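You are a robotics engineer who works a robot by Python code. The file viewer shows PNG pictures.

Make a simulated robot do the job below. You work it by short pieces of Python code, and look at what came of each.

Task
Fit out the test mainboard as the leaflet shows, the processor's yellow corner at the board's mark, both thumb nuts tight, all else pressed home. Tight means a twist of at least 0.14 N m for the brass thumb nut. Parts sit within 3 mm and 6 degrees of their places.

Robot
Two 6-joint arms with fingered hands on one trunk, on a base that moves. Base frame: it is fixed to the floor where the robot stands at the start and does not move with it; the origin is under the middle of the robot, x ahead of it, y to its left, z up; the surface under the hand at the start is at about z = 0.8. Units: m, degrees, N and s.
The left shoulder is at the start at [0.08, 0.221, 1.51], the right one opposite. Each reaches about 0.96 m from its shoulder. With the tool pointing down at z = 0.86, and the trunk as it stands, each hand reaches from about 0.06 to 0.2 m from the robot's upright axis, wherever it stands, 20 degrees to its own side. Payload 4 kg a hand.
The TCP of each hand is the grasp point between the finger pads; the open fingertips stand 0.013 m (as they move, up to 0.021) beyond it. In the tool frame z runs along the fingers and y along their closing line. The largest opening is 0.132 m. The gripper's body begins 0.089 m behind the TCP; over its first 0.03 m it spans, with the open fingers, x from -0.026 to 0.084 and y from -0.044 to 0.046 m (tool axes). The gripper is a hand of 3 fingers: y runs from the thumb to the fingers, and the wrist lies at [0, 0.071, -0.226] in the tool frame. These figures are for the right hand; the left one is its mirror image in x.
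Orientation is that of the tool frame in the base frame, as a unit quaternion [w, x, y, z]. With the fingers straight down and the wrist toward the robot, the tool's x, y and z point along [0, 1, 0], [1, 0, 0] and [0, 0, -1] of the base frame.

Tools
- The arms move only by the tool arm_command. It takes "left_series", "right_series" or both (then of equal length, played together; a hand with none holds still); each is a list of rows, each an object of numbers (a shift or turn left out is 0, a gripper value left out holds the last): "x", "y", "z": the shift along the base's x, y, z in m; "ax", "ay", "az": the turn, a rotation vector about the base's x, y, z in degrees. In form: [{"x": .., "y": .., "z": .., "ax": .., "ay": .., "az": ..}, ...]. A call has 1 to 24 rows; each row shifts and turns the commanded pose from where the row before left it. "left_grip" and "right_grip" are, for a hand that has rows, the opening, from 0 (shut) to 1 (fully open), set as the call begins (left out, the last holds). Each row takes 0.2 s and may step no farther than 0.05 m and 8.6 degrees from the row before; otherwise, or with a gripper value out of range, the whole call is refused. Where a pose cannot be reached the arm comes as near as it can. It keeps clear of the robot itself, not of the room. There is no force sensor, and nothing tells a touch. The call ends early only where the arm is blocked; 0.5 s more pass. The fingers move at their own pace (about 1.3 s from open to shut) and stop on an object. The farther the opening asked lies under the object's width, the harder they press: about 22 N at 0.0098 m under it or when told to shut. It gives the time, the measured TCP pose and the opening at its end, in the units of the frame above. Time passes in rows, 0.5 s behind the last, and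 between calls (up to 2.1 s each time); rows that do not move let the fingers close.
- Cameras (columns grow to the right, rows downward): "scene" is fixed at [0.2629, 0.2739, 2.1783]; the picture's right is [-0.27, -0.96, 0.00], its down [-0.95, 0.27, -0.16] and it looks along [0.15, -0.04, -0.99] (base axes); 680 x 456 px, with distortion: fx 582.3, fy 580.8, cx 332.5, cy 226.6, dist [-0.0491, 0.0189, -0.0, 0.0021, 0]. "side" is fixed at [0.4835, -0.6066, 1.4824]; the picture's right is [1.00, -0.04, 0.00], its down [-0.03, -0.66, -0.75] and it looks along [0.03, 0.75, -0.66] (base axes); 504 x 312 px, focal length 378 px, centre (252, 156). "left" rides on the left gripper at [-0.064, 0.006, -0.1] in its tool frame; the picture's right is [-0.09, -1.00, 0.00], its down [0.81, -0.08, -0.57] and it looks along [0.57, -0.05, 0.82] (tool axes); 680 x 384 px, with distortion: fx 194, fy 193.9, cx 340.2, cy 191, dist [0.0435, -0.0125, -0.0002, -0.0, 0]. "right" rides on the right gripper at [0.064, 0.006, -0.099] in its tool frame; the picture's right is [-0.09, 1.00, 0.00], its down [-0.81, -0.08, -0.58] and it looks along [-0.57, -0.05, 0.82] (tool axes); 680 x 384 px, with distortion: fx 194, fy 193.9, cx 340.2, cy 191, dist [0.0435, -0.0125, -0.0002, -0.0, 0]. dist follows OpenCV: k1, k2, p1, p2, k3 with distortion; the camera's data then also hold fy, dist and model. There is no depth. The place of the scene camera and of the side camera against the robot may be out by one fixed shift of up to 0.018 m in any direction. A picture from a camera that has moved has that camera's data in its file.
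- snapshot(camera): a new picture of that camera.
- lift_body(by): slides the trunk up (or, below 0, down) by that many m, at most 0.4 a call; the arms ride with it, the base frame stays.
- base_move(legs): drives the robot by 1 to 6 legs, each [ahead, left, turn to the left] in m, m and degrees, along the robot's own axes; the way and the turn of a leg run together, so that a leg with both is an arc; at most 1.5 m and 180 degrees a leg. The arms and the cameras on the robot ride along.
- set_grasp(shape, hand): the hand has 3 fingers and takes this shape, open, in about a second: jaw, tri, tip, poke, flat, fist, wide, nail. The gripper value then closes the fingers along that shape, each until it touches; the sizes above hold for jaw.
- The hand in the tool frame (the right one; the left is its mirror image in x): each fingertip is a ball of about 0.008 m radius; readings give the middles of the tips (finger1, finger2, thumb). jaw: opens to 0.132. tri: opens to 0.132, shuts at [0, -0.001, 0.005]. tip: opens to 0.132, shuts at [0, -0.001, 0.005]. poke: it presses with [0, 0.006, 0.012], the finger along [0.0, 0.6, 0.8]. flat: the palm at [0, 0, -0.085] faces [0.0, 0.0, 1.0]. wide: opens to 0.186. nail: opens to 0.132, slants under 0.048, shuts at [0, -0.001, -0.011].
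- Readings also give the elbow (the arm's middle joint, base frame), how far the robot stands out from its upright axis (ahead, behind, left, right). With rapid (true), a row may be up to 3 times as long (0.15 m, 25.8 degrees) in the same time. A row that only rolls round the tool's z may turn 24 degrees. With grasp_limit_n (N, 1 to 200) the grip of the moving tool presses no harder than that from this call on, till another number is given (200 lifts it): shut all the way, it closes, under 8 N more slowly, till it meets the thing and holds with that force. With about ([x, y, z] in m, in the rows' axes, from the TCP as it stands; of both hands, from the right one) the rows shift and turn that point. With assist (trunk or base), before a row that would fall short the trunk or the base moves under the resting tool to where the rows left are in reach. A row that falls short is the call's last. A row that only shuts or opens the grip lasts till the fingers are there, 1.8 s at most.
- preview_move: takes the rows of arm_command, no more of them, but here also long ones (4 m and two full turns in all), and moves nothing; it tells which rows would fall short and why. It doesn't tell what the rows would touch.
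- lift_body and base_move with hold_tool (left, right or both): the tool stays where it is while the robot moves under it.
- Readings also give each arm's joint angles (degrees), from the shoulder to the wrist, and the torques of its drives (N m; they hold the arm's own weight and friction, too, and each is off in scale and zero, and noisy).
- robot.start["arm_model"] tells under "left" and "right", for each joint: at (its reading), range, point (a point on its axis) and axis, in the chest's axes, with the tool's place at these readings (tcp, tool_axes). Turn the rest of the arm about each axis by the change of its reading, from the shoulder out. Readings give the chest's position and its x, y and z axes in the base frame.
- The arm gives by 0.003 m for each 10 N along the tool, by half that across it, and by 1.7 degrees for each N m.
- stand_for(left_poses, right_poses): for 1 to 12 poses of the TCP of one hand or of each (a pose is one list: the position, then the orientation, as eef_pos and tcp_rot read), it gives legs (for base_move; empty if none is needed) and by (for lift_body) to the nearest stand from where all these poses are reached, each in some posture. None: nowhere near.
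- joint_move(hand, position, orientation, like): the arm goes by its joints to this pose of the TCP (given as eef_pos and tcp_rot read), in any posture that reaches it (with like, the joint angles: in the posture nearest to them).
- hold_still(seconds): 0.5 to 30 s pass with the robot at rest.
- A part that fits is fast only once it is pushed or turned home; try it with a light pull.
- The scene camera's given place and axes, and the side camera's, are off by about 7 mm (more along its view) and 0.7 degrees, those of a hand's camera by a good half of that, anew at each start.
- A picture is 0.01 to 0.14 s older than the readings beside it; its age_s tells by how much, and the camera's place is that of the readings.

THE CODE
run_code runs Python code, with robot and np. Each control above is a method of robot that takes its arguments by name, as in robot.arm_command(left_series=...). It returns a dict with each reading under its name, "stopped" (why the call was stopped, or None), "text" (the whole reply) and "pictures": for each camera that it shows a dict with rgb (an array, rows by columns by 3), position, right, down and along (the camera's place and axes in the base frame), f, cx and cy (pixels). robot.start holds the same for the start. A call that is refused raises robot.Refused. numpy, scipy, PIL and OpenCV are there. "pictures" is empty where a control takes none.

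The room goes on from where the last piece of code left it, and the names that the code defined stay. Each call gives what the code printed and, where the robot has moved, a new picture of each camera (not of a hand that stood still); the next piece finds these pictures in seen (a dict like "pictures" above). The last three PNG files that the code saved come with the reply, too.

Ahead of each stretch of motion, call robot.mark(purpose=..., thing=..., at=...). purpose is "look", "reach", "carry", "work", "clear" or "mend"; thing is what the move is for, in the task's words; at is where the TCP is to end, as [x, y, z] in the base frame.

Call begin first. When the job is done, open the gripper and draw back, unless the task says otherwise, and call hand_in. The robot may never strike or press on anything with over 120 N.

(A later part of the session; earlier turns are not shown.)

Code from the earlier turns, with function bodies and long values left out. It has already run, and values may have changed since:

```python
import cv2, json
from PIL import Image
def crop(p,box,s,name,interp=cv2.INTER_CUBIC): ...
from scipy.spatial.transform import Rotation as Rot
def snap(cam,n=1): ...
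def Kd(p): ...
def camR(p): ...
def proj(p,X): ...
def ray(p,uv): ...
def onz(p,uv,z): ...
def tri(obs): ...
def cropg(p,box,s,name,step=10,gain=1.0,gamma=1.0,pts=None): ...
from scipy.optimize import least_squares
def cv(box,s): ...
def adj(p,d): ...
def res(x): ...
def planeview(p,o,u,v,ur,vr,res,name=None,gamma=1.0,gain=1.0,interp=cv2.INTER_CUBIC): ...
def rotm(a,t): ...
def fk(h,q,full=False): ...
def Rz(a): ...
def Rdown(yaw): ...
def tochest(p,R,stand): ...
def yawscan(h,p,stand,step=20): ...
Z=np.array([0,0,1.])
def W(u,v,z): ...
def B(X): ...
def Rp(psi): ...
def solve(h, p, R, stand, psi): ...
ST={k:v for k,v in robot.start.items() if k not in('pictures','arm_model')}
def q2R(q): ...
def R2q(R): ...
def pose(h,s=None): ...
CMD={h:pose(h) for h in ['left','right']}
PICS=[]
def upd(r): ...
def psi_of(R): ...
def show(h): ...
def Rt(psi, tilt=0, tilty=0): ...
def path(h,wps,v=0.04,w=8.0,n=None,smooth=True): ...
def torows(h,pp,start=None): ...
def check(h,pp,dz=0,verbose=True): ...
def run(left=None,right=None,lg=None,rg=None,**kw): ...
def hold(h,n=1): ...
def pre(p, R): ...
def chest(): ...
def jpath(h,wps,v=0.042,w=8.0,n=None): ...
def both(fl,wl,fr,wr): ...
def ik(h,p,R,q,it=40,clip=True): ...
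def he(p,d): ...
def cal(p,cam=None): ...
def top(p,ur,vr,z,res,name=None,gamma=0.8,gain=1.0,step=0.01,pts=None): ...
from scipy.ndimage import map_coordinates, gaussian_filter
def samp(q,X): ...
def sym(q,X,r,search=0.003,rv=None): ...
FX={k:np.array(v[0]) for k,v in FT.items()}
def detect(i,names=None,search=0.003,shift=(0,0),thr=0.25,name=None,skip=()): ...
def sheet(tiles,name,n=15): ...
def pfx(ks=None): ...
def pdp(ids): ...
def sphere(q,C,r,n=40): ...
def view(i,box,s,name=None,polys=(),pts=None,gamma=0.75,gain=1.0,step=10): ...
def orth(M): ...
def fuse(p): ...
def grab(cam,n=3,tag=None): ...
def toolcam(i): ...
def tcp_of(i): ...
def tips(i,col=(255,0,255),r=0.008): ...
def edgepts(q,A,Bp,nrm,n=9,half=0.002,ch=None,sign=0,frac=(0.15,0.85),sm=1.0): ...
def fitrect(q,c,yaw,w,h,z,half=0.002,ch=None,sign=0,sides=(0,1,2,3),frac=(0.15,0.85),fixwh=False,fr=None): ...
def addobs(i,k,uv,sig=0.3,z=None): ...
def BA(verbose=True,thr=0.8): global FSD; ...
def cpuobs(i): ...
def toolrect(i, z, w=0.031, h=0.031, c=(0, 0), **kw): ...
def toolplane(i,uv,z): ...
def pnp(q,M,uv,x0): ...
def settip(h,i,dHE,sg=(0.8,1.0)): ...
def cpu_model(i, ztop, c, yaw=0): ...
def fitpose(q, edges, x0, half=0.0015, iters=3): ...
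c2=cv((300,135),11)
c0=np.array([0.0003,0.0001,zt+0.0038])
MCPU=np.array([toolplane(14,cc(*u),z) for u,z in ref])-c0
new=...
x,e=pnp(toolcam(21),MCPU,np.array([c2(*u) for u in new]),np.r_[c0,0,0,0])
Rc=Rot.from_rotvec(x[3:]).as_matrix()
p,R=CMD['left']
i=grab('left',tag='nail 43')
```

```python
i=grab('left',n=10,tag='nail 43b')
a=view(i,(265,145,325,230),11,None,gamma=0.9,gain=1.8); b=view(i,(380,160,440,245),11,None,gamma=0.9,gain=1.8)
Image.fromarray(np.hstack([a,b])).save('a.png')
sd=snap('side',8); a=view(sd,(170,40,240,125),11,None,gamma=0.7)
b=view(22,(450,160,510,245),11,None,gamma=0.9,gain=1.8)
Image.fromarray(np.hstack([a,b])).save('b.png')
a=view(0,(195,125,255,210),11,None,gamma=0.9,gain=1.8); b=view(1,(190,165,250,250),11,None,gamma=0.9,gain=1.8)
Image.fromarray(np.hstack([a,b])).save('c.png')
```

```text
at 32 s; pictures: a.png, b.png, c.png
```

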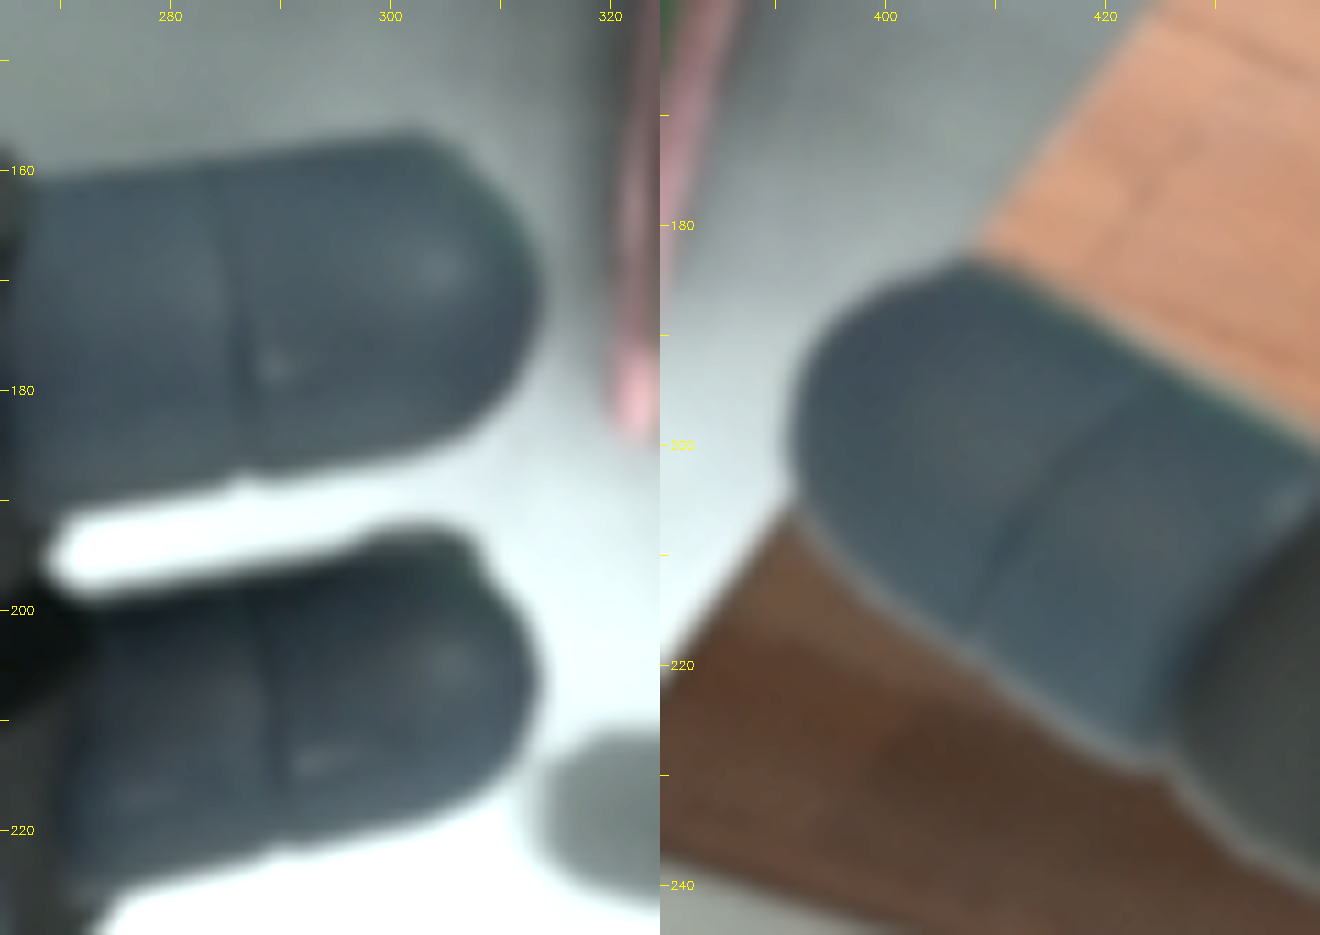

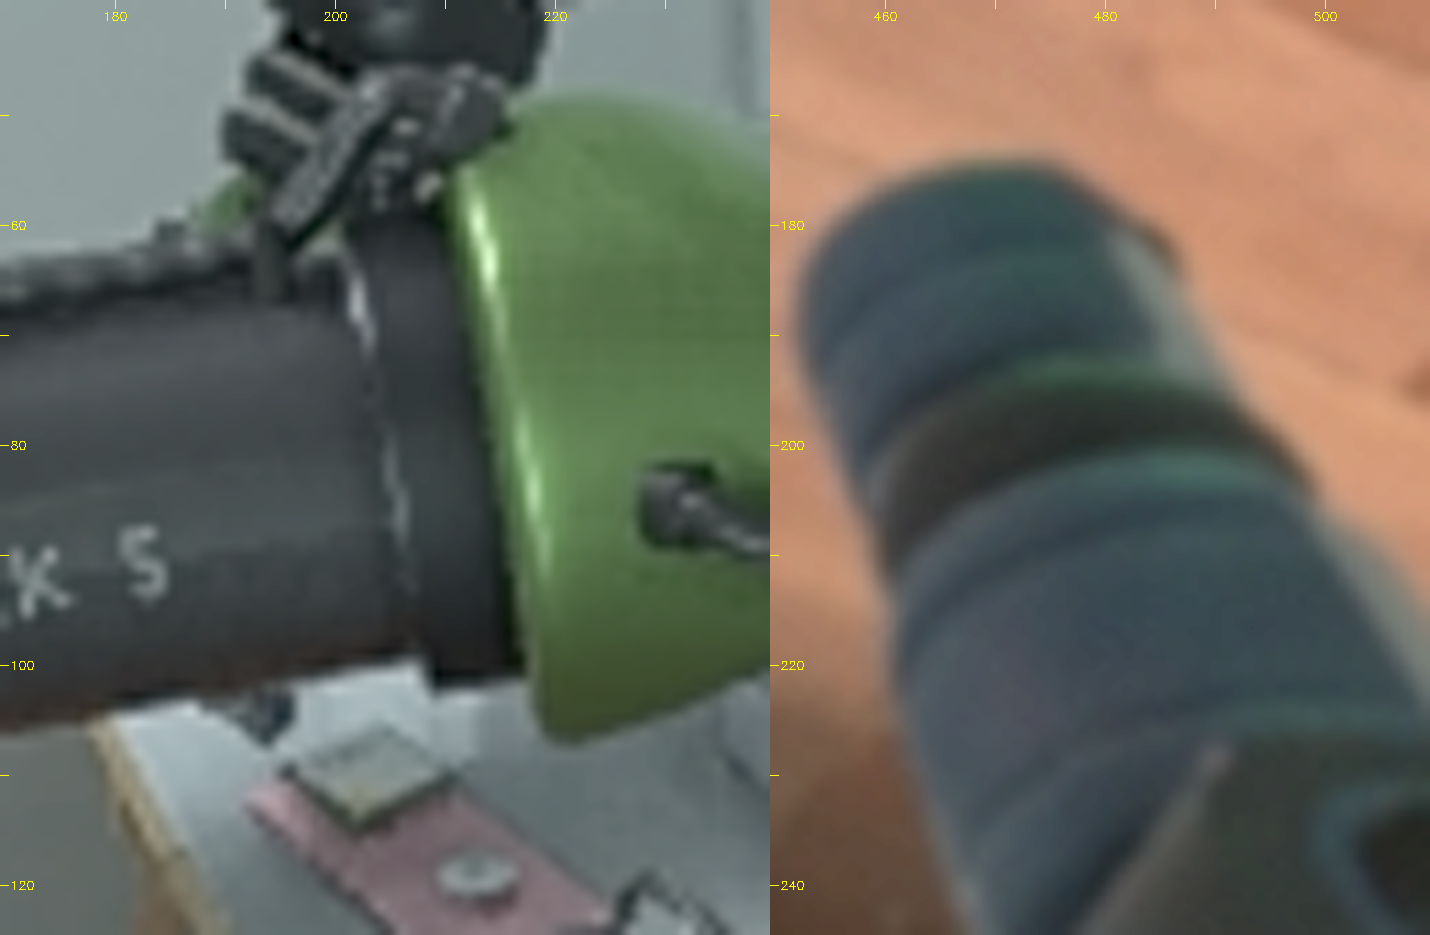

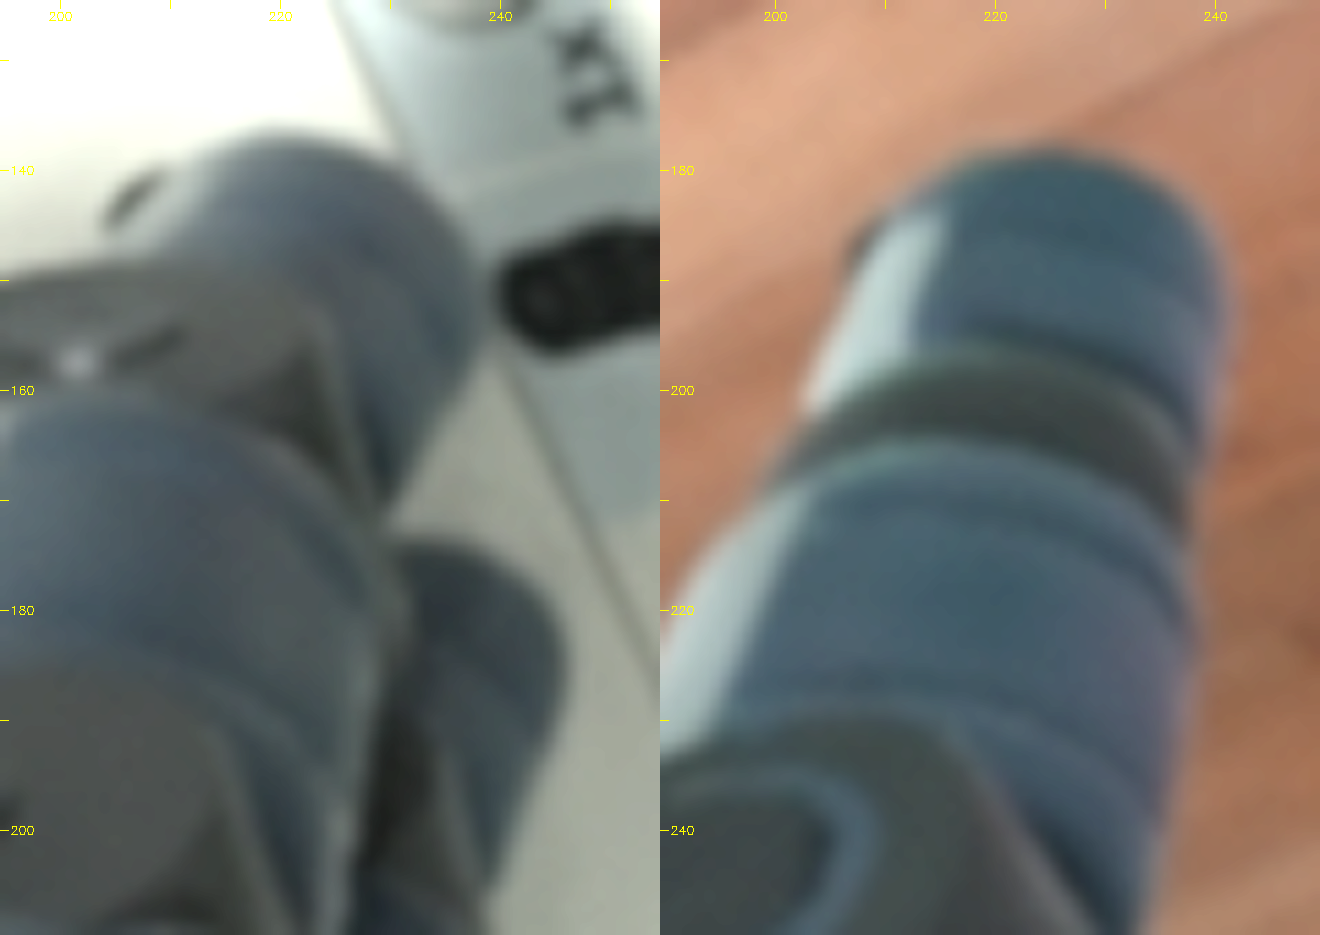

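```python
def toolside(i,x0,name=None,yr=(-0.09,0.09),zr=(-0.07,0.02),res=0.0002):
    q=toolcam(i); im=planeview(q,np.array([x0,0,0.]),np.array([0,1.,0]),np.array([0,0,-1.]),yr,(-zr[1],-zr[0]),res,None,0.7,1.3).copy()
    for y in np.arange(-90,91,10):
        X=int((y*1e-3-yr[0])/res); cv2.line(im,(X,0),(X,im.shape[0]),(255,255,0) if y==0 else (120,120,60),1); cv2.putText(im,str(y),(X+2,12),0,0.35,(255,255,0),1)
    for z in np.arange(-70,21,10):
        Y=int((z*1e-3-zr[0])/res); cv2.line(im,(0,Y),(im.shape[1],Y),(120,120,60),1); cv2.putText(im,str(z),(2,Y-2),0,0.35,(255,255,0),1)
    return im
Image.fromarray(np.vstack([toolside(24,0),toolside(21,0)])).save('a.png')
a=view(4,(385,145,420,180),16); b=view(2,(610,78,645,113),16); c=view(10,(240,128,275,173),12.45)[:560]; d=view(0,(645,90,680,125),16)
Image.fromarray(np.vstack([np.hstack([a,b]),np.hstack([np.pad(c,((0,0),(0,560-c.shape[1]),(0,0))),d])])).save('b.png')
```

```text
at 32 s; pictures: a.png, b.png
```

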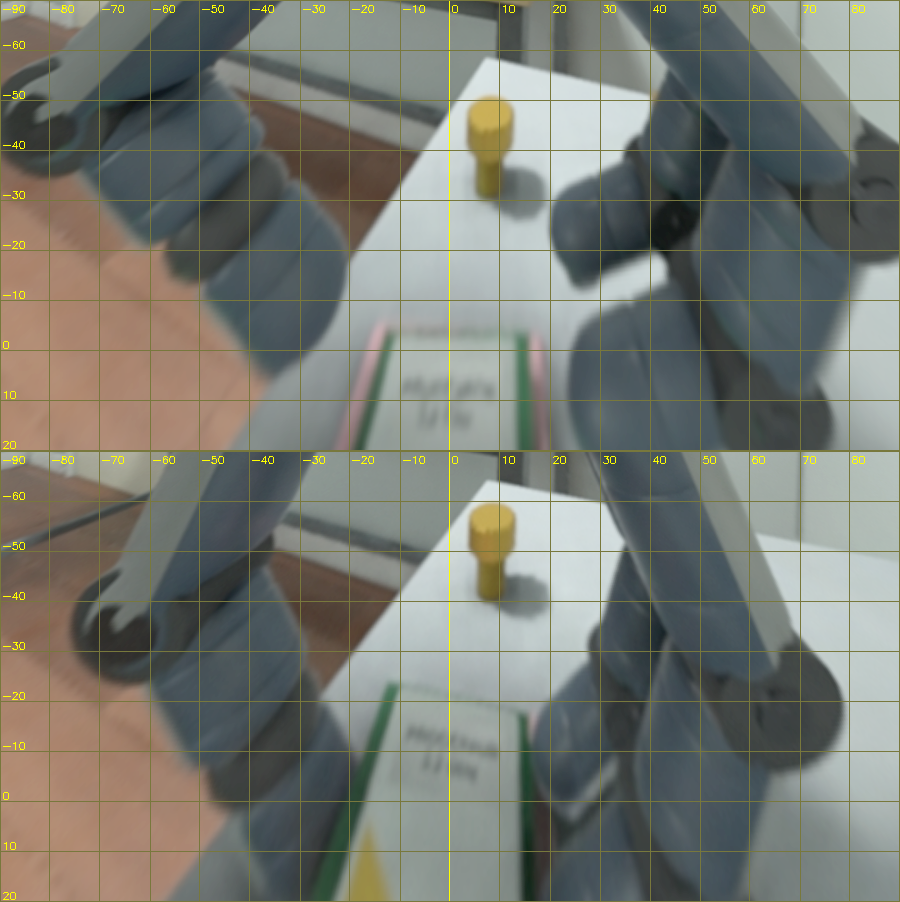

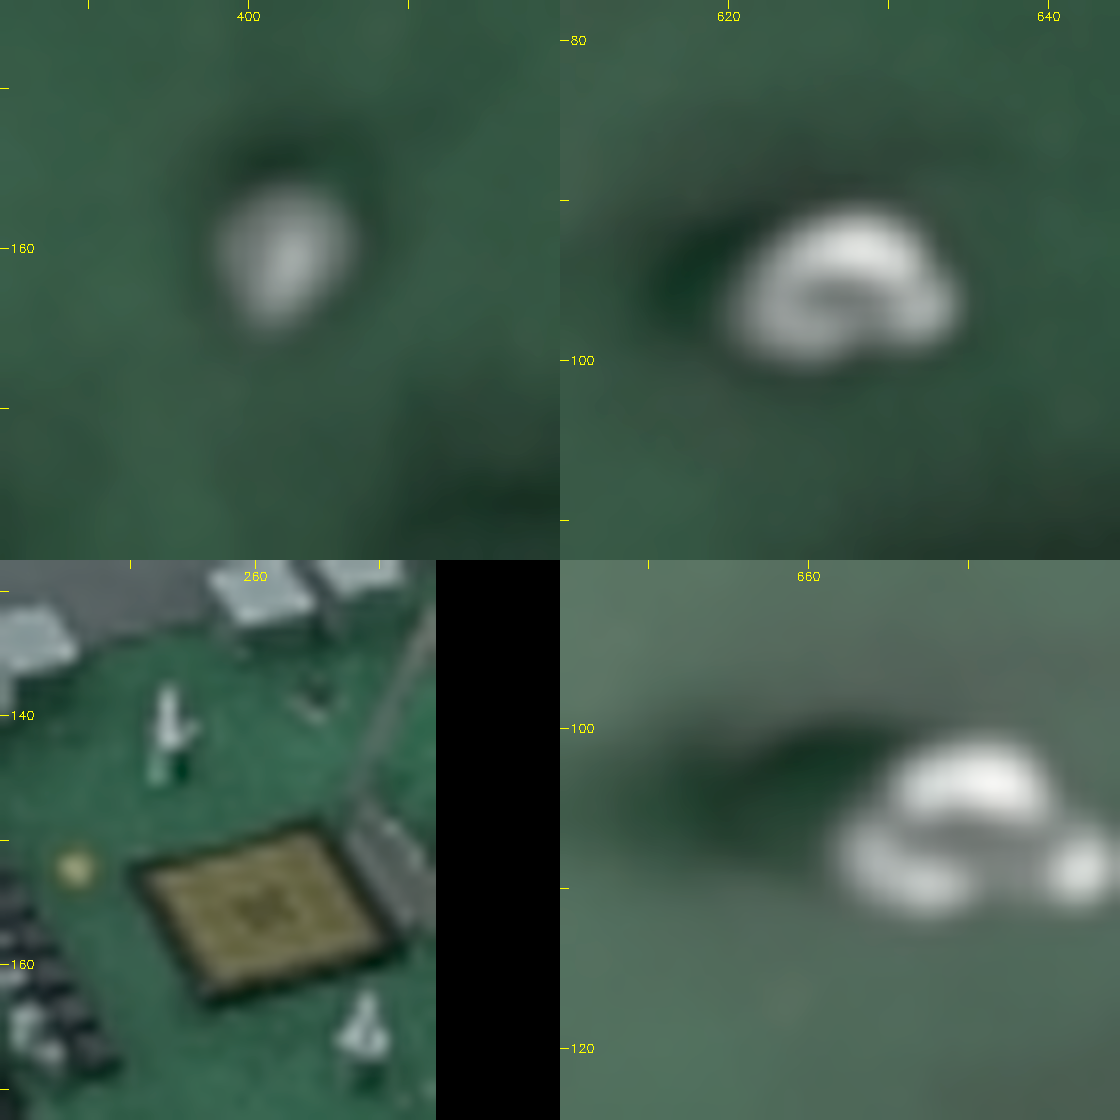

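```python
for nm_,ob in [('pinL',[(0,(677.2,109)),(2,(632,96.8)),(4,(401.5,163.5)),(10,(253,138.3))]),('soL',[(0,(668.5,106.2)),(2,(626.3,95.2)),(4,(402.2,160)),(10,(253.3,141.5))]),('pinR',[(4,(410.7,57.3)),(10,(269,162.8)),(1,(244.3,22.5))])]:
    X,e=tri([(cal(i),np.array(u)) for i,u in ob]); print(nm_,B(X)*1e3,e)
q=toolcam(24); r1=ray(q,np.array([248,164.])); r2=ray(q,np.array([259,206.]))
for hw in [0.008,0.009,0.010,0.011,0.012]:
    print(hw,(q['position']+r1*(-0.012-hw-q['position'][0])/r1[0])*1e3,(q['position']+r2*(0.012-hw-q['position'][0])/r2[0])*1e3)
q=toolcam(21); r1=ray(q,np.array([279,156.]))
print('jaw',(q['position']+r1*(-0.022-q['position'][0])/r1[0])*1e3)
view(21,(180,120,540,280),4,'a.png',gamma=0.8,gain=1.8); view(24,(120,130,600,320),3,'b.png',gamma=0.8,gain=1.8);
```

```text
pinL [-53.5313   2.3831 838.7998] [array([-0.2, -0.3]), array([0.2, 0.1]), array([0.2, 0.2]), array([0.1, 0. ])]
soL [-53.1413   2.858  828.0348] [array([-0.1, -0.2]), array([-0.1,  0.2]), array([ 0.2, -0. ]), array([ 0. , -0.1])]
pinR [ 52.0443   3.1122 838.9259] [array([-1.9,  0.6]), array([0.3, 0.5]), array([-2. ,  0.1])]
0.008 [-20.      48.0379 -22.1544] [  4.      47.2989 -21.2088]
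0.009 [-21.      47.1943 -23.9294] [  3.      46.7726 -22.3542]
0.01 [-22.      46.3508 -25.7044] [  2.      46.2462 -23.4995]
0.011 [-23.      45.5072 -27.4794] [  1.      45.7199 -24.6448]
0.012 [-24.      44.6636 -29.2545] [ -0.      45.1935 -25.7901]
jaw [-22.      36.4674 -16.0705]
at 32 s; pictures: a.png, b.png
```

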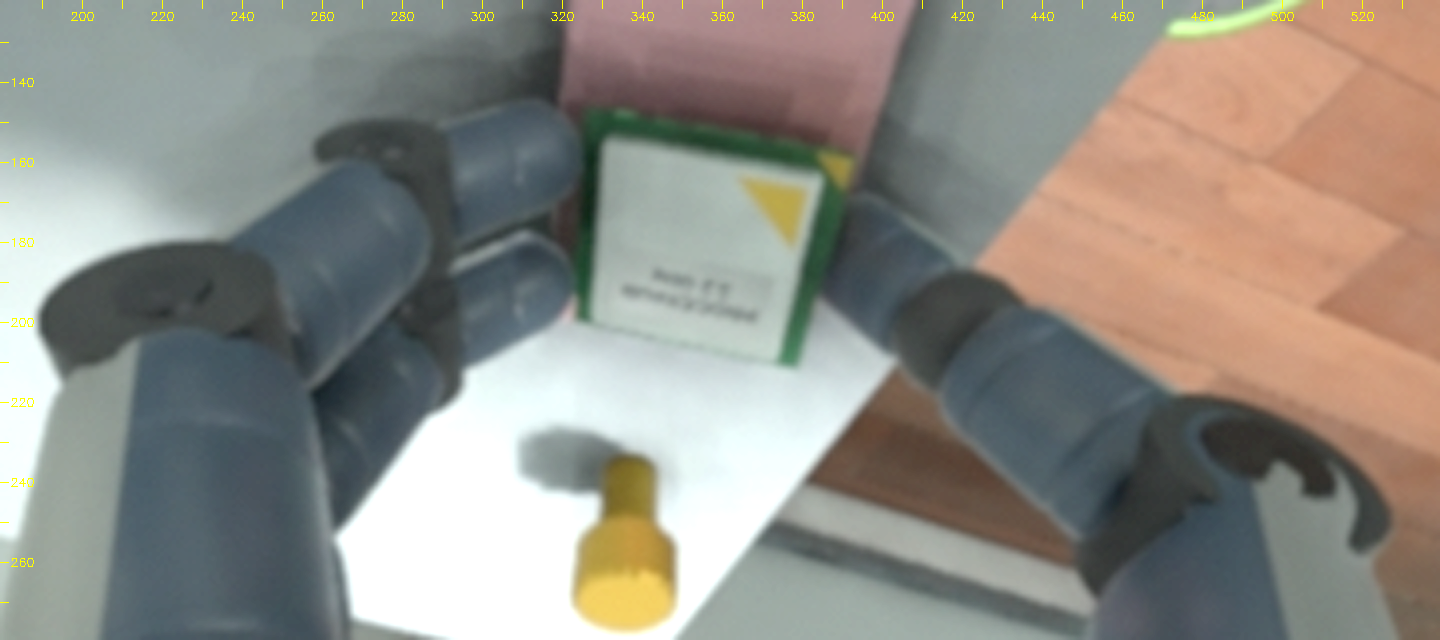

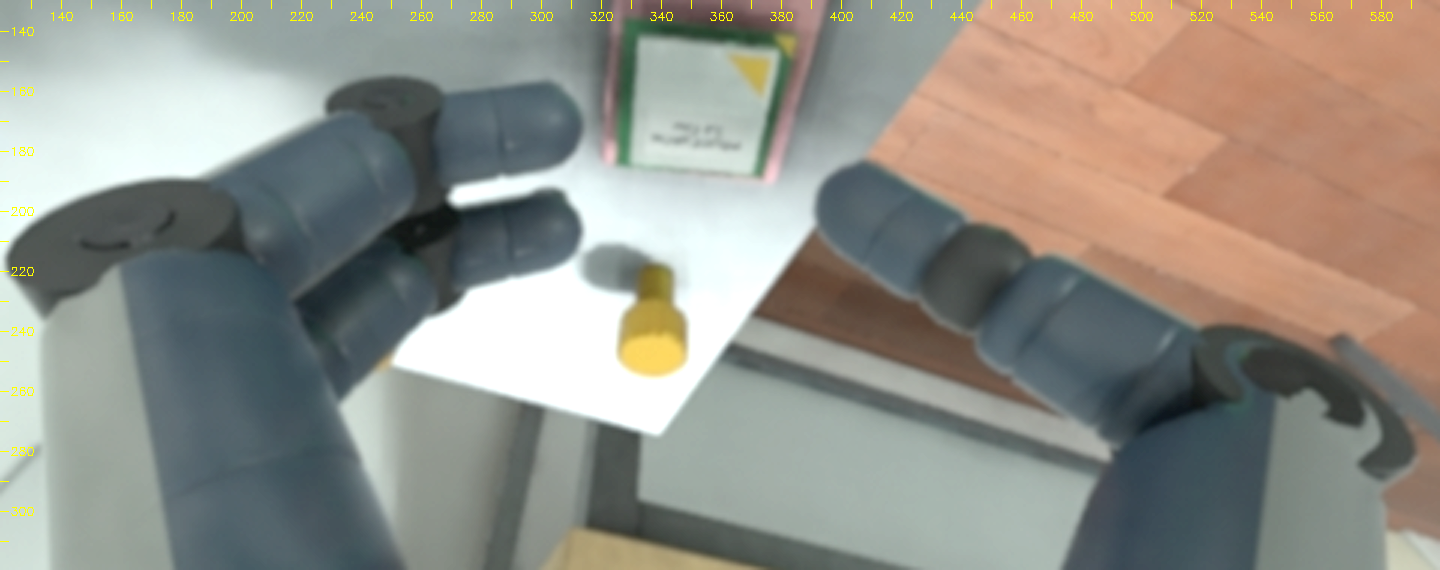

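```python
T=detect(24,['bat','hsL'],search=0.002); BA(False); print(B(tcp_of(24)[0]))
x,cs=fitrect(cal(24),(-0.2645,-0.077),19,.032,.031,FX['cpu'][2],ch=[1,0,0],sign=-1,half=0.003); print('IHS',x)
CMD['left']=tcp_of(24)
run(path('left',[(W(x[0]*1e-3,x[1]*1e-3,0.8098),Rt(x[2],1.0))],v=0.012)); show('left')
i=grab('left',tag='nail at')
view(i,(250,130,460,250),6,'a.png',tips(i),gamma=0.6);
```

```text
24 left bat(0.2,-0.7|0.00) hsL(0.1,-0.1|0.06)
[-0.2645 -0.076   0.8376]
IHS [-262.9687  -76.7297   19.9082   31.6531   30.1896    0.0814]
left t 32.7 uvz [-0.2622 -0.0781  0.8107] psi 19.7 zax [-0.0043  0.0127] w 0.0437 
   meas-cmd mm [ 0.8 -1.3  0.9] rot [-0.16  0.17 -0.23] q [15.8, -9.9, 0.0, 77.5, 2.5, -106.7, 3.7] tq [1.35, 5.36, -0.61, 5.94, -0.04, -0.58, 0.33] 
   tips [[-0.0117, 0.0295, -0.0114], [0.0121, 0.0306, -0.0111], [-0.0001, -0.031, -0.0114]] chest [0.2061, -0.0075, 1.5786]
at 33 s; pictures: scene, left, side, a.png
```

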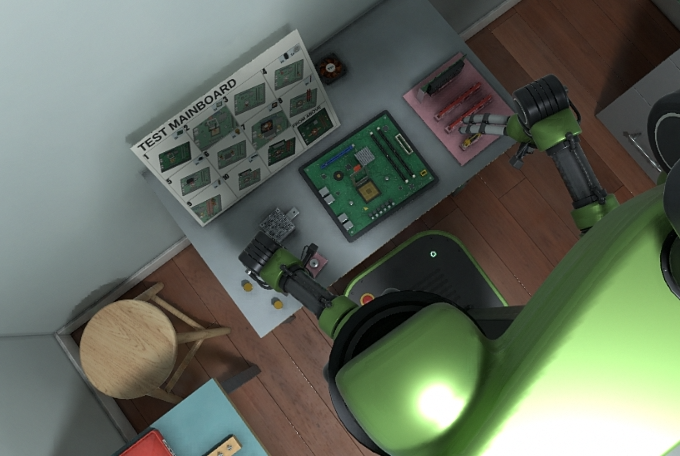

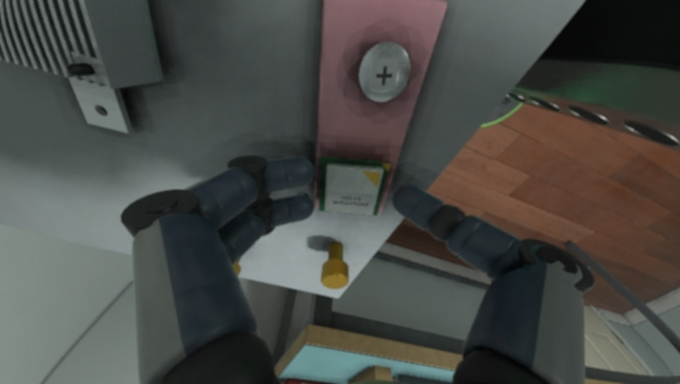

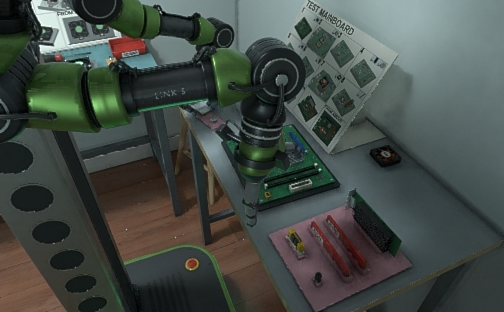

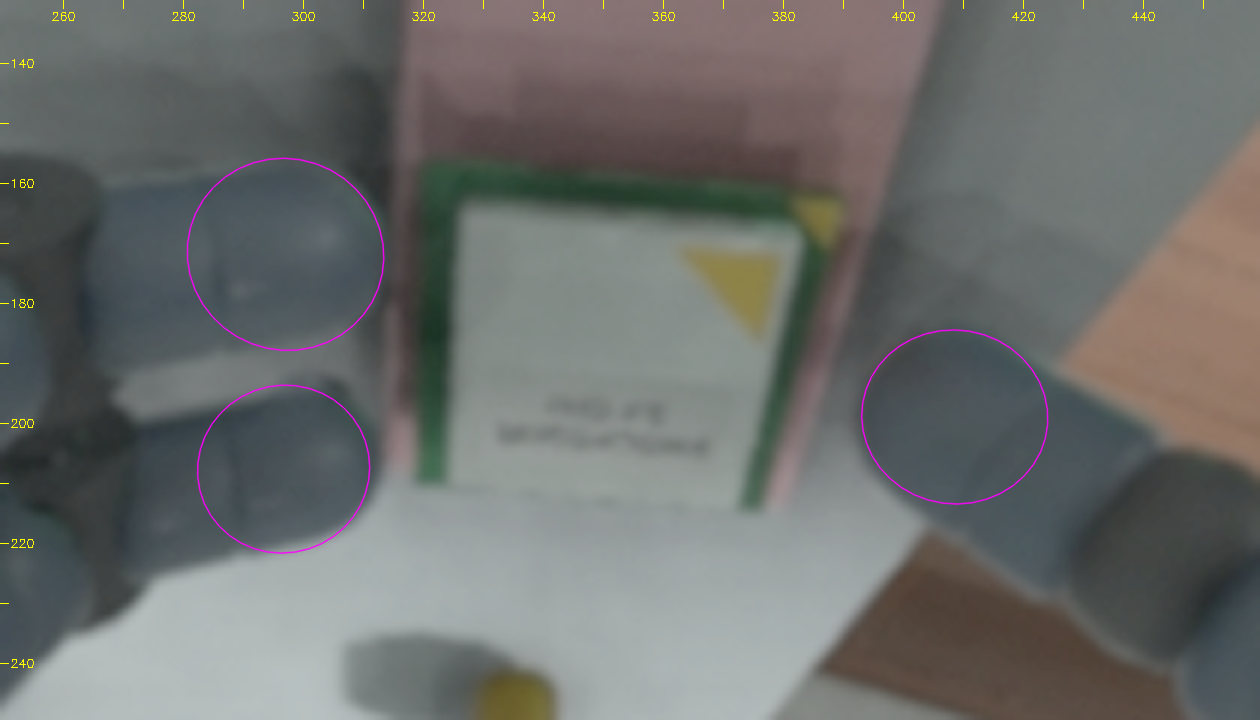

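```python
def cpu_track(i,ref_i=14,x0=None):
    # photometric 6-DOF fit of the processor (lid + substrate rim) in the tool frame
    global CPUM
    if 'CPUM' not in globals():
        g=np.arange(-0.0185,0.01851,0.0004); A,Bq=np.meshgrid(g,g); A=A.ravel(); Bq=Bq.ravel()
        lid=(np.abs(A)<0.0156)&(np.abs(Bq)<0.0156)
        Pm=np.c_[A,Bq,np.where(lid,-0.0038,-0.0008)]; keep_=lid|(A<0.012)
        Pm=Pm[keep_]; I,ok=samp(toolcam(14),Pm+c0); CPUM=(Pm,I)
    Pm,I0=CPUM; q=toolcam(i); tp=np.array(PICS[i]['st']['left_fingertips']); x=np.array(x0,float)
    for sg in [1.5,0.7,0]:
        q2=dict(q); q2['_f']=gaussian_filter(q['rgb'].astype(np.float32),(sg,sg,0))
        qr=toolcam(14); qr['_f']=gaussian_filter(qr['rgb'].astype(np.float32),(sg,sg,0)); I0=samp(qr,Pm+c0)[0]
        X=Pm@Rot.from_rotvec(x[3:]).as_matrix().T+x[:3]; d=X-q['position']; d/=np.linalg.norm(d,axis=1,keepdims=True)
        m=np.ones(len(X),bool)
        for t in tp:
            for k in [0,0.006,0.012]:
                C=t+np.array([0,np.sign(t[1])*k,-0.8*k])-q['position']; m&=np.linalg.norm(np.cross(d,C),axis=1)>0.0095
        def f(y):
            I=samp(q2,Pm[m]@Rot.from_rotvec(y[3:]).as_matrix().T+y[:3])[0]
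            G=np.c_[np.ones(m.sum()),Pm[m,:2]*50]; r=[]
            for c in range(3):
                Am=np.c_[G*I0[m,c:c+1],np.ones(m.sum())]; r.append(I[:,c]-Am@np.linalg.lstsq(Am,I[:,c],rcond=None)[0])
            return np.concatenate(r)
        so=least_squares(f,x,x_scale=[1e-3]*3+[2e-2]*3,diff_step=None,jac=lambda y:np.stack([(f(y+np.eye(6)[k]*h)-f(y-np.eye(6)[k]*h))/(2*h) for k,h in enumerate([1e-4]*3+[3e-3]*3)],1),loss='soft_l1',f_scale=4,max_nfev=15); x=so.x
    Rc=Rot.from_rotvec(x[3:]).as_matrix()
    print('cpu in tool',np.round(x[:3]*1e3,2),np.round(np.degrees(x[3:]),1),'rms %.1f'%np.sqrt(np.mean(so.fun**2)),'tips in cpu',np.round((tp-x[:3])@Rc*1e3,1).tolist())
    return x
def cpupoly(q,x):
    Rc=Rot.from_rotvec(x[3:]).as_matrix(); sq=np.array([[1,1,0],[-1,1,0],[-1,-1,0],[1,-1,0],[1,1,0.]])
    return [(proj(q,(sq*0.01875+[0,0,-0.0008])@Rc.T+x[:3]),(0,255,255)),(proj(q,(sq*0.0152+[0,0,-0.0038])@Rc.T+x[:3]),(255,255,0))]
xb=cpu_track(25,x0=[0,0,-0.003,0,0,0])
run(hold('left',1),lg=0.0,grasp_limit_n=4); show('left')
i=grab('left',tag='nail shut'); xc=cpu_track(i,x0=xb)
view(i,(270,130,440,240),7,'a.png',tips(i)+cpupoly(toolcam(i),xc),gamma=0.6);
```

```text
cpu in tool [ 1.81  0.04 -1.98] [ 0.9  1.2 -0.1] rms 3.2 tips in cpu [[-13.4, 29.3, -10.1], [10.4, 30.4, -9.4], [-1.7, -31.2, -9.0]]
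left t 34.2 uvz [-0.2628 -0.0783  0.8106] psi 19.7 zax [-0.0057  0.0141] w 0.0268 
   meas-cmd mm [ 0.2 -1.5  0.8] rot [-0.05  0.12 -0.23] q [16.0, -9.9, 0.0, 77.5, 2.5, -106.6, 3.6] tq [1.89, 5.47, -0.36, 6.62, -0.17, -0.5, 0.3] 
   tips [[-0.0121, 0.0205, -0.0111], [0.0127, 0.0199, -0.011], [0.0004, -0.0213, -0.0129]] chest [0.206, -0.0076, 1.5786]
cpu in tool [37.44 -8.81 51.35] [-53.6  10.1  22.3] rms 4.0 tips in cpu [[-18.6, 82.0, -11.8], [4.0, 71.7, -12.8], [-17.0, 56.2, -47.0]]
at 34 s; pictures: scene, left, side, a.png
```

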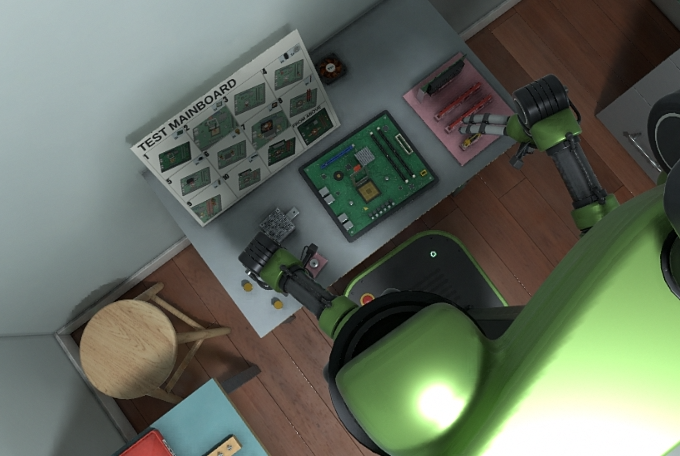

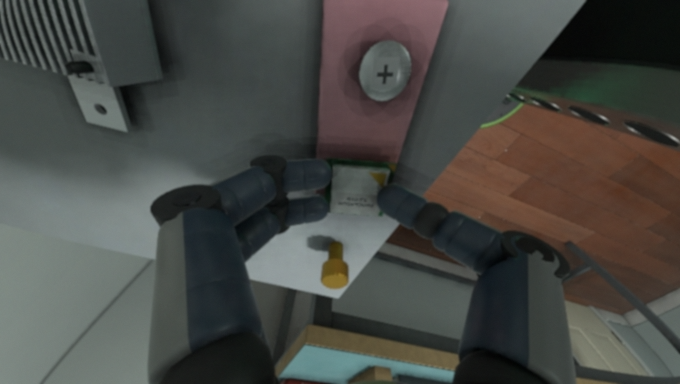

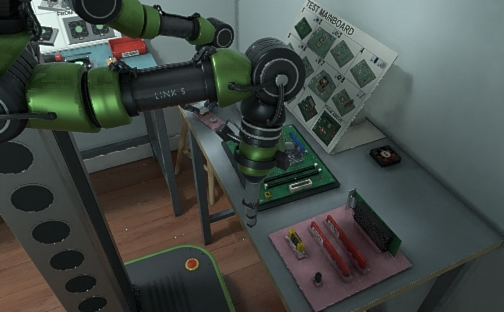

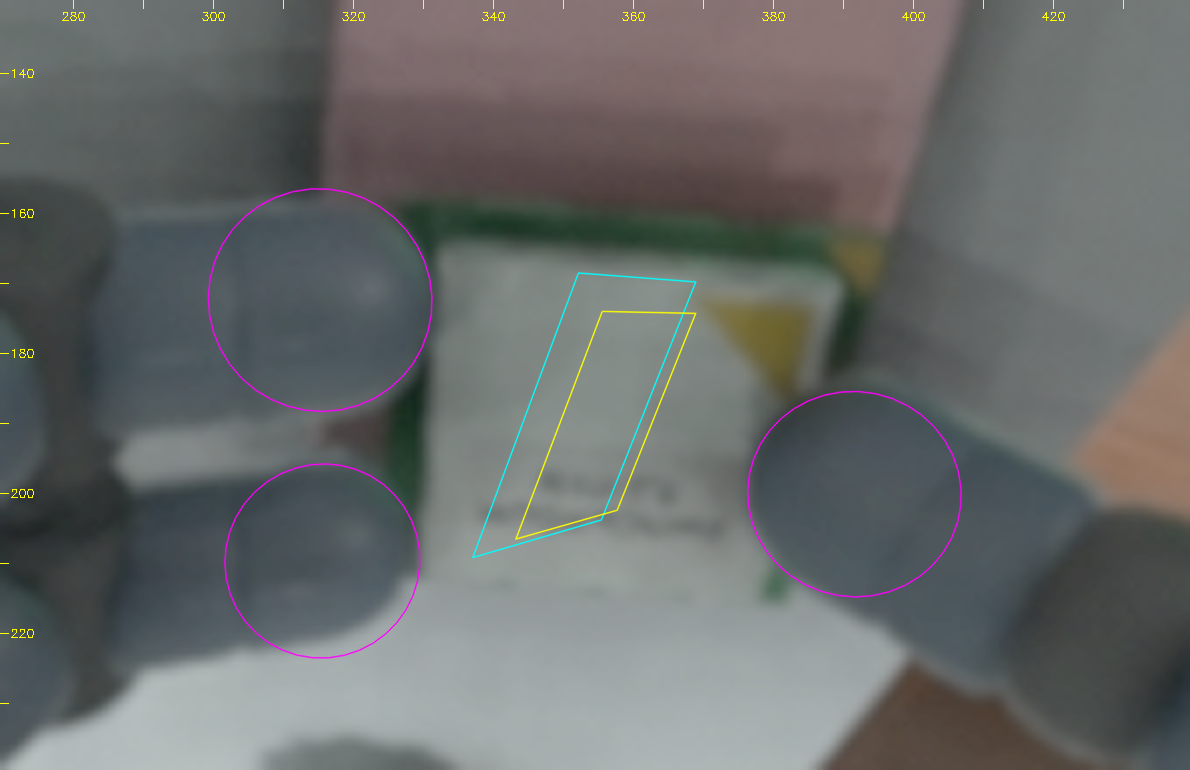

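```python
def cpu_track(i,x0,sgs=(1.2,0.5)):
    Pm=CPUM[0]; q=toolcam(i); tp=np.array(PICS[i]['st']['left_fingertips']); x=np.array(x0,float)
    for sg in sgs:
        q2=dict(q); q2['_f']=gaussian_filter(q['rgb'].astype(np.float32),(sg,sg,0))
        qr=toolcam(14); qr['_f']=gaussian_filter(qr['rgb'].astype(np.float32),(sg,sg,0)); I0=samp(qr,Pm+c0)[0]
        X=Pm@Rot.from_rotvec(x[3:]).as_matrix().T+x[:3]; d=X-q['position']; d/=np.linalg.norm(d,axis=1,keepdims=True)
        m=np.ones(len(X),bool)
        for t in tp:
            for k in [0,0.006,0.012]:
                C=t+np.array([0,np.sign(t[1])*k,-0.8*k])-q['position']; m&=np.linalg.norm(np.cross(d,C),axis=1)>0.0092
        G=np.c_[np.ones(m.sum()),Pm[m,:2]*50]
        def f(y):
            I=samp(q2,Pm[m]@Rot.from_rotvec(y[3:]).as_matrix().T+y[:3])[0]; r=[]
            for c in range(3):
                Am=np.c_[G*I[:,c:c+1],np.ones(m.sum())]; r.append(I0[m,c]-Am@np.linalg.lstsq(Am,I0[m,c],rcond=None)[0])
            return np.concatenate(r)
        so=least_squares(f,x,x_scale=[1e-3]*3+[2e-2]*3,jac=lambda y:np.stack([(f(y+np.eye(6)[k]*h)-f(y-np.eye(6)[k]*h))/(2*h) for k,h in enumerate([1e-4]*3+[3e-3]*3)],1),loss='soft_l1',f_scale=4,max_nfev=20); x=so.x
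    Rc=Rot.from_rotvec(x[3:]).as_matrix()
    print(i,'cpu in tool',np.round(x[:3]*1e3,2),np.round(np.degrees(x[3:]),1),'rms %.1f'%np.sqrt(np.mean(so.fun**2)),'tips in cpu',np.round((tp-x[:3])@Rc*1e3,1).tolist())
    return x
cpu_track(14,np.r_[c0,0,0,0]); cpu_track(15,np.r_[c0+[0,-0.001,0],0,0,0]); cpu_track(20,[-0.001,-0.003,0.001,0.1,0,0.02])
xb=cpu_track(25,[0,0,-0.003,0,0,0]); xc=cpu_track(26,[0.001,-0.003,-0.003,0,0,0])
view(26,(270,130,440,240),7,'a.png',tips(26)+cpupoly(toolcam(26),xc),gamma=0.6);
```

```text
14 cpu in tool [0.3 0.1 7.7] [0. 0. 0.] rms 0.0 tips in cpu [[-12.5, 33.8, -3.0], [11.6, 34.3, -2.6], [0.2, -34.5, -3.8]]
15 cpu in tool [ 1.06 -1.36  8.97] [-2.7  2.8  0.4] rms 5.2 tips in cpu [[-12.9, 25.7, -3.0], [11.6, 25.4, -2.2], [-0.9, -23.2, -7.3]]
20 cpu in tool [-0.38 -3.17  1.9 ] [4.4 0.8 1.8] rms 2.6 tips in cpu [[-10.6, 26.2, 1.1], [14.2, 26.4, 1.3], [-0.2, -23.4, 3.0]]
25 cpu in tool [ 1.81  0.04 -1.99] [ 0.8  1.2 -0.1] rms 3.0 tips in cpu [[-13.4, 29.3, -10.1], [10.4, 30.4, -9.3], [-1.7, -31.2, -9.0]]
26 cpu in tool [ 2.67 -3.51 -1.34] [ 0.3  3.4 -0.5] rms 8.6 tips in cpu [[-14.4, 23.8, -10.7], [10.4, 23.4, -9.2], [-1.4, -17.9, -11.6]]
at 34 s; pictures: a.png
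```

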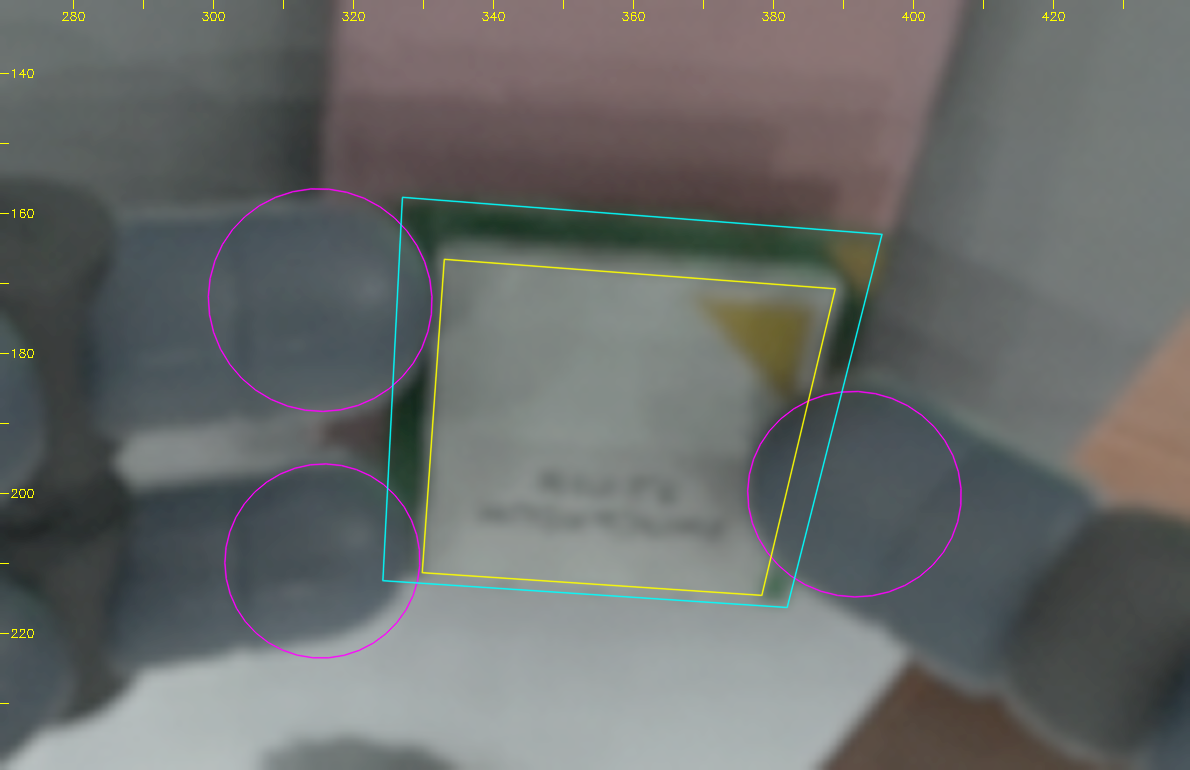

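```python
robot.mark(purpose='carry',thing='processor',at=W(-0.0013,0.003,0.82).tolist())
p,R=CMD['left']
run([(p+Z*0.002,R),(p+Z*0.005,R)]); show('left')
i=grab('left',tag='nail lift'); x1=cpu_track(i,xc)
upd(robot.hold_still(seconds=2)); show('left')
j=grab('left',tag='nail lift2'); x2=cpu_track(j,x1)
a=view(i,(290,140,420,230),7,None,tips(i)+cpupoly(toolcam(i),x1),gamma=0.6); b=view(j,(290,140,420,230),7,None,tips(j)+cpupoly(toolcam(j),x2),gamma=0.6)
Image.fromarray(np.vstack([a,b])).save('a.png')
```

```text
left t 35.1 uvz [-0.2629 -0.0772  0.8162] psi 19.7 zax [-0.0057  0.0141] w 0.026 
   meas-cmd mm [ 0.  -0.4  1.4] rot [-0.05  0.12 -0.23] q [16.0, -10.4, 0.0, 78.9, 2.5, -107.5, 3.6] tq [2.48, 4.81, -0.77, 6.84, -0.18, -0.69, 0.26] 
   tips [[-0.0121, 0.0205, -0.0111], [0.0127, 0.0199, -0.011], [0.0009, -0.021, -0.0123]] chest [0.2059, -0.0076, 1.5786]
27 cpu in tool [ 2.53 -3.54 -1.05] [-0.9  2.9 -0.5] rms 8.4 tips in cpu [[-14.3, 24.1, -10.4], [10.4, 23.7, -9.1], [-0.9, -17.3, -11.6]]
left t 37.1 uvz [-0.2629 -0.0774  0.8162] psi 19.7 zax [-0.0057  0.0141] w 0.026 
   meas-cmd mm [ 0.1 -0.6  1.4] rot [-0.05  0.12 -0.23] q [16.0, -10.4, 0.0, 78.9, 2.5, -107.5, 3.6] tq [1.99, 5.39, -0.54, 6.27, -0.14, -0.63, 0.22] 
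   tips [[-0.0121, 0.0205, -0.0111], [0.0127, 0.0199, -0.011], [0.0009, -0.021, -0.0123]] chest [0.206, -0.0076, 1.5786]
28 cpu in tool [ 2.58 -3.58 -0.9 ] [-0.9  3.  -0.6] rms 8.5 tips in cpu [[-14.4, 24.1, -10.6], [10.4, 23.7, -9.2], [-0.9, -17.2, -11.7]]
at 37 s; pictures: scene, left, side, a.png
```

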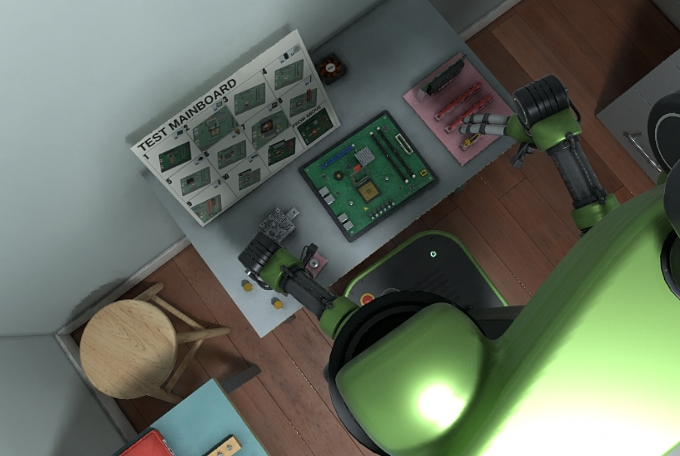

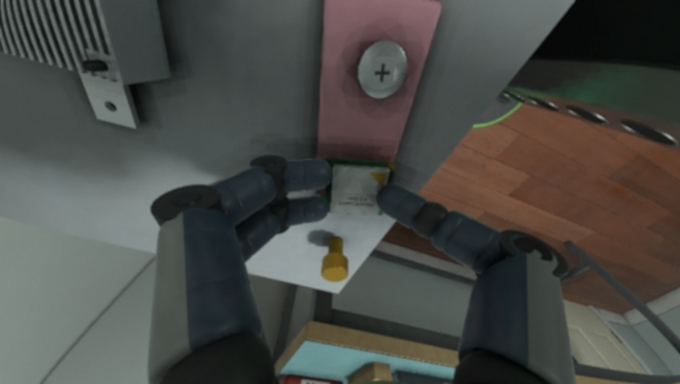

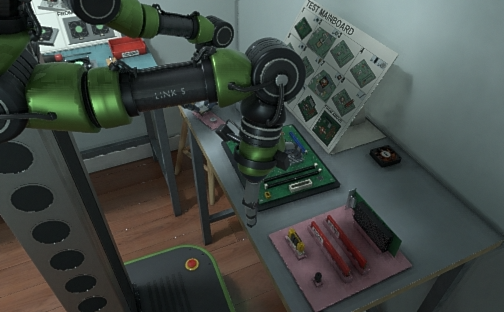

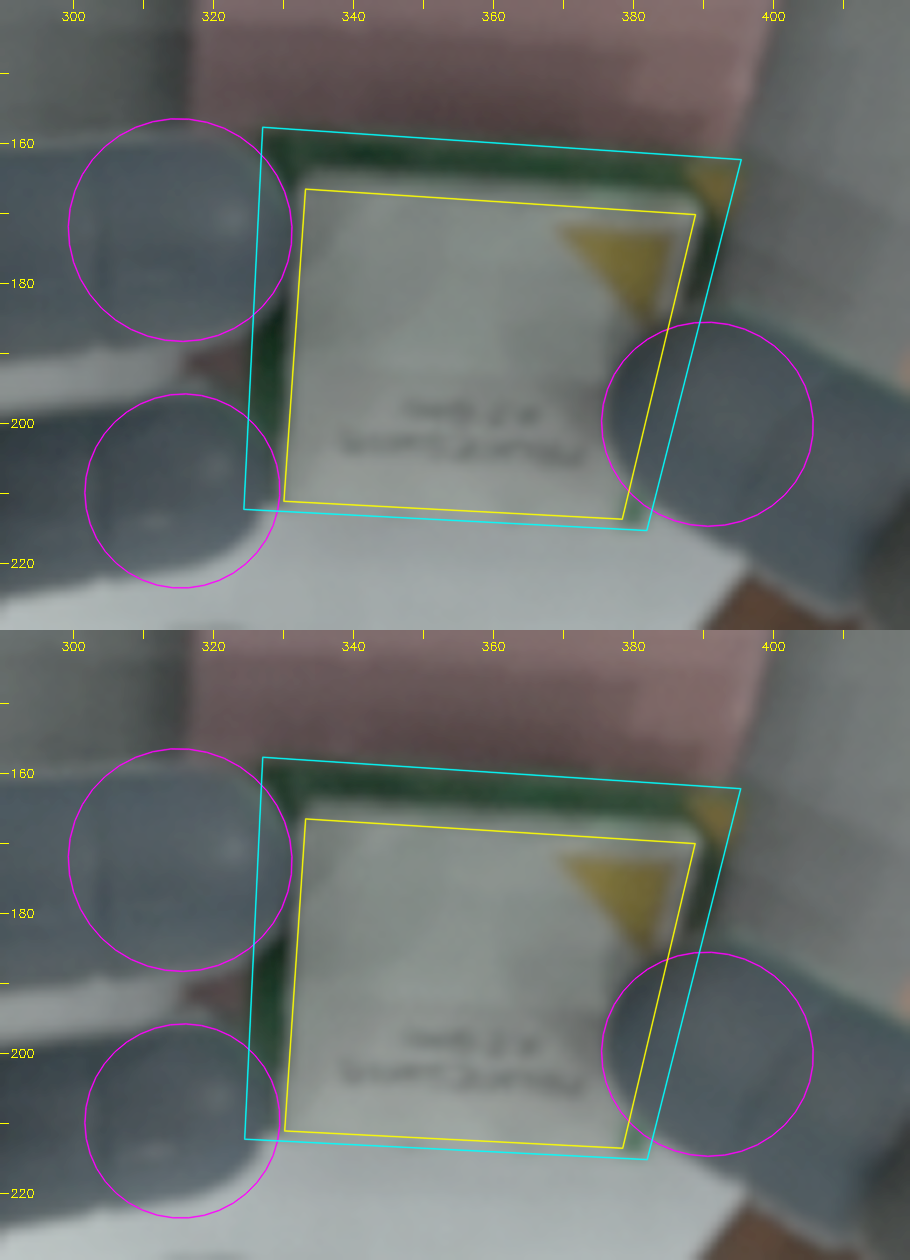

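```python
robot.mark(purpose='carry',thing='processor',at=W(0.002,0.001,0.821).tolist())
p,R=CMD['left']; CMD['left']=(p,pose('left')[1])
wps=[(W(-0.258,-0.076,0.842),Rt(14,1)),(W(-0.20,-0.062,0.860),Rt(-22,1)),(W(-0.10,-0.03,0.864),Rt(-66,1)),(W(-0.02,-0.004,0.856),Rt(-88,0.7)),(W(0.0,0.0,0.846),Rt(-90,0.7)),(W(0.002,0.001,0.833),Rt(-90,0.7))]
pl=path('left',wps,v=[0.015,0.04,0.04,0.035,0.018,0.012]); ok=check('left',pl)
pv=robot.preview_move(left_series=torows('left',pl)); print(pv['text'][:200])
if ok and 'fall short' not in pv['text']:
    run(pl); show('left')
    i=grab('left',tag='cpu over socket'); x1=cpu_track(i,x2)
    view(i,(230,60,480,260),5,'a.png',tips(i)+cpupoly(toolcam(i),x1),gamma=0.6)
```

```text
left n 18 ok min [ -45.  -12.   62.  -27. -114.  -44.] max [ 15.   8.  88.   2. -99.   3.] end [-45.   8.  62. -27. -99. -42.] e 0.0000
every row is in reach
left fingertips at the last pose, as now bent (base frame): [[0.536, 0.095, 0.845], [0.559, 0.103, 0.845], [0.533, 0.139, 0.845]]
left t 41.5 uvz [ 0.0028 -0.0012  0.8339] psi -89.7 zax [0.0164 0.0013] w 0.0265 
   meas-cmd mm [ 0.8 -2.2  0.9] rot [-0.21 -0.15  0.31] q [-45.1, 7.2, 0.0, 63.1, -26.6, -99.2, -42.0] tq [2.09, 11.55, -0.58, 7.32, -0.44, -0.48, 0.23] 
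   tips [[-0.0121, 0.0205, -0.0111], [0.0127, 0.0199, -0.011], [0.0002, -0.0209, -0.0129]] chest [0.2059, -0.0076, 1.5784]
29 cpu in tool [ 3.05 -3.59 -0.52] [0.6 3.  0.7] rms 11.3 tips in cpu [[-14.3, 24.2, -11.6], [10.5, 23.3, -10.2], [-2.4, -17.4, -12.3]]
at 42 s; pictures: scene, left, side, a.png
```

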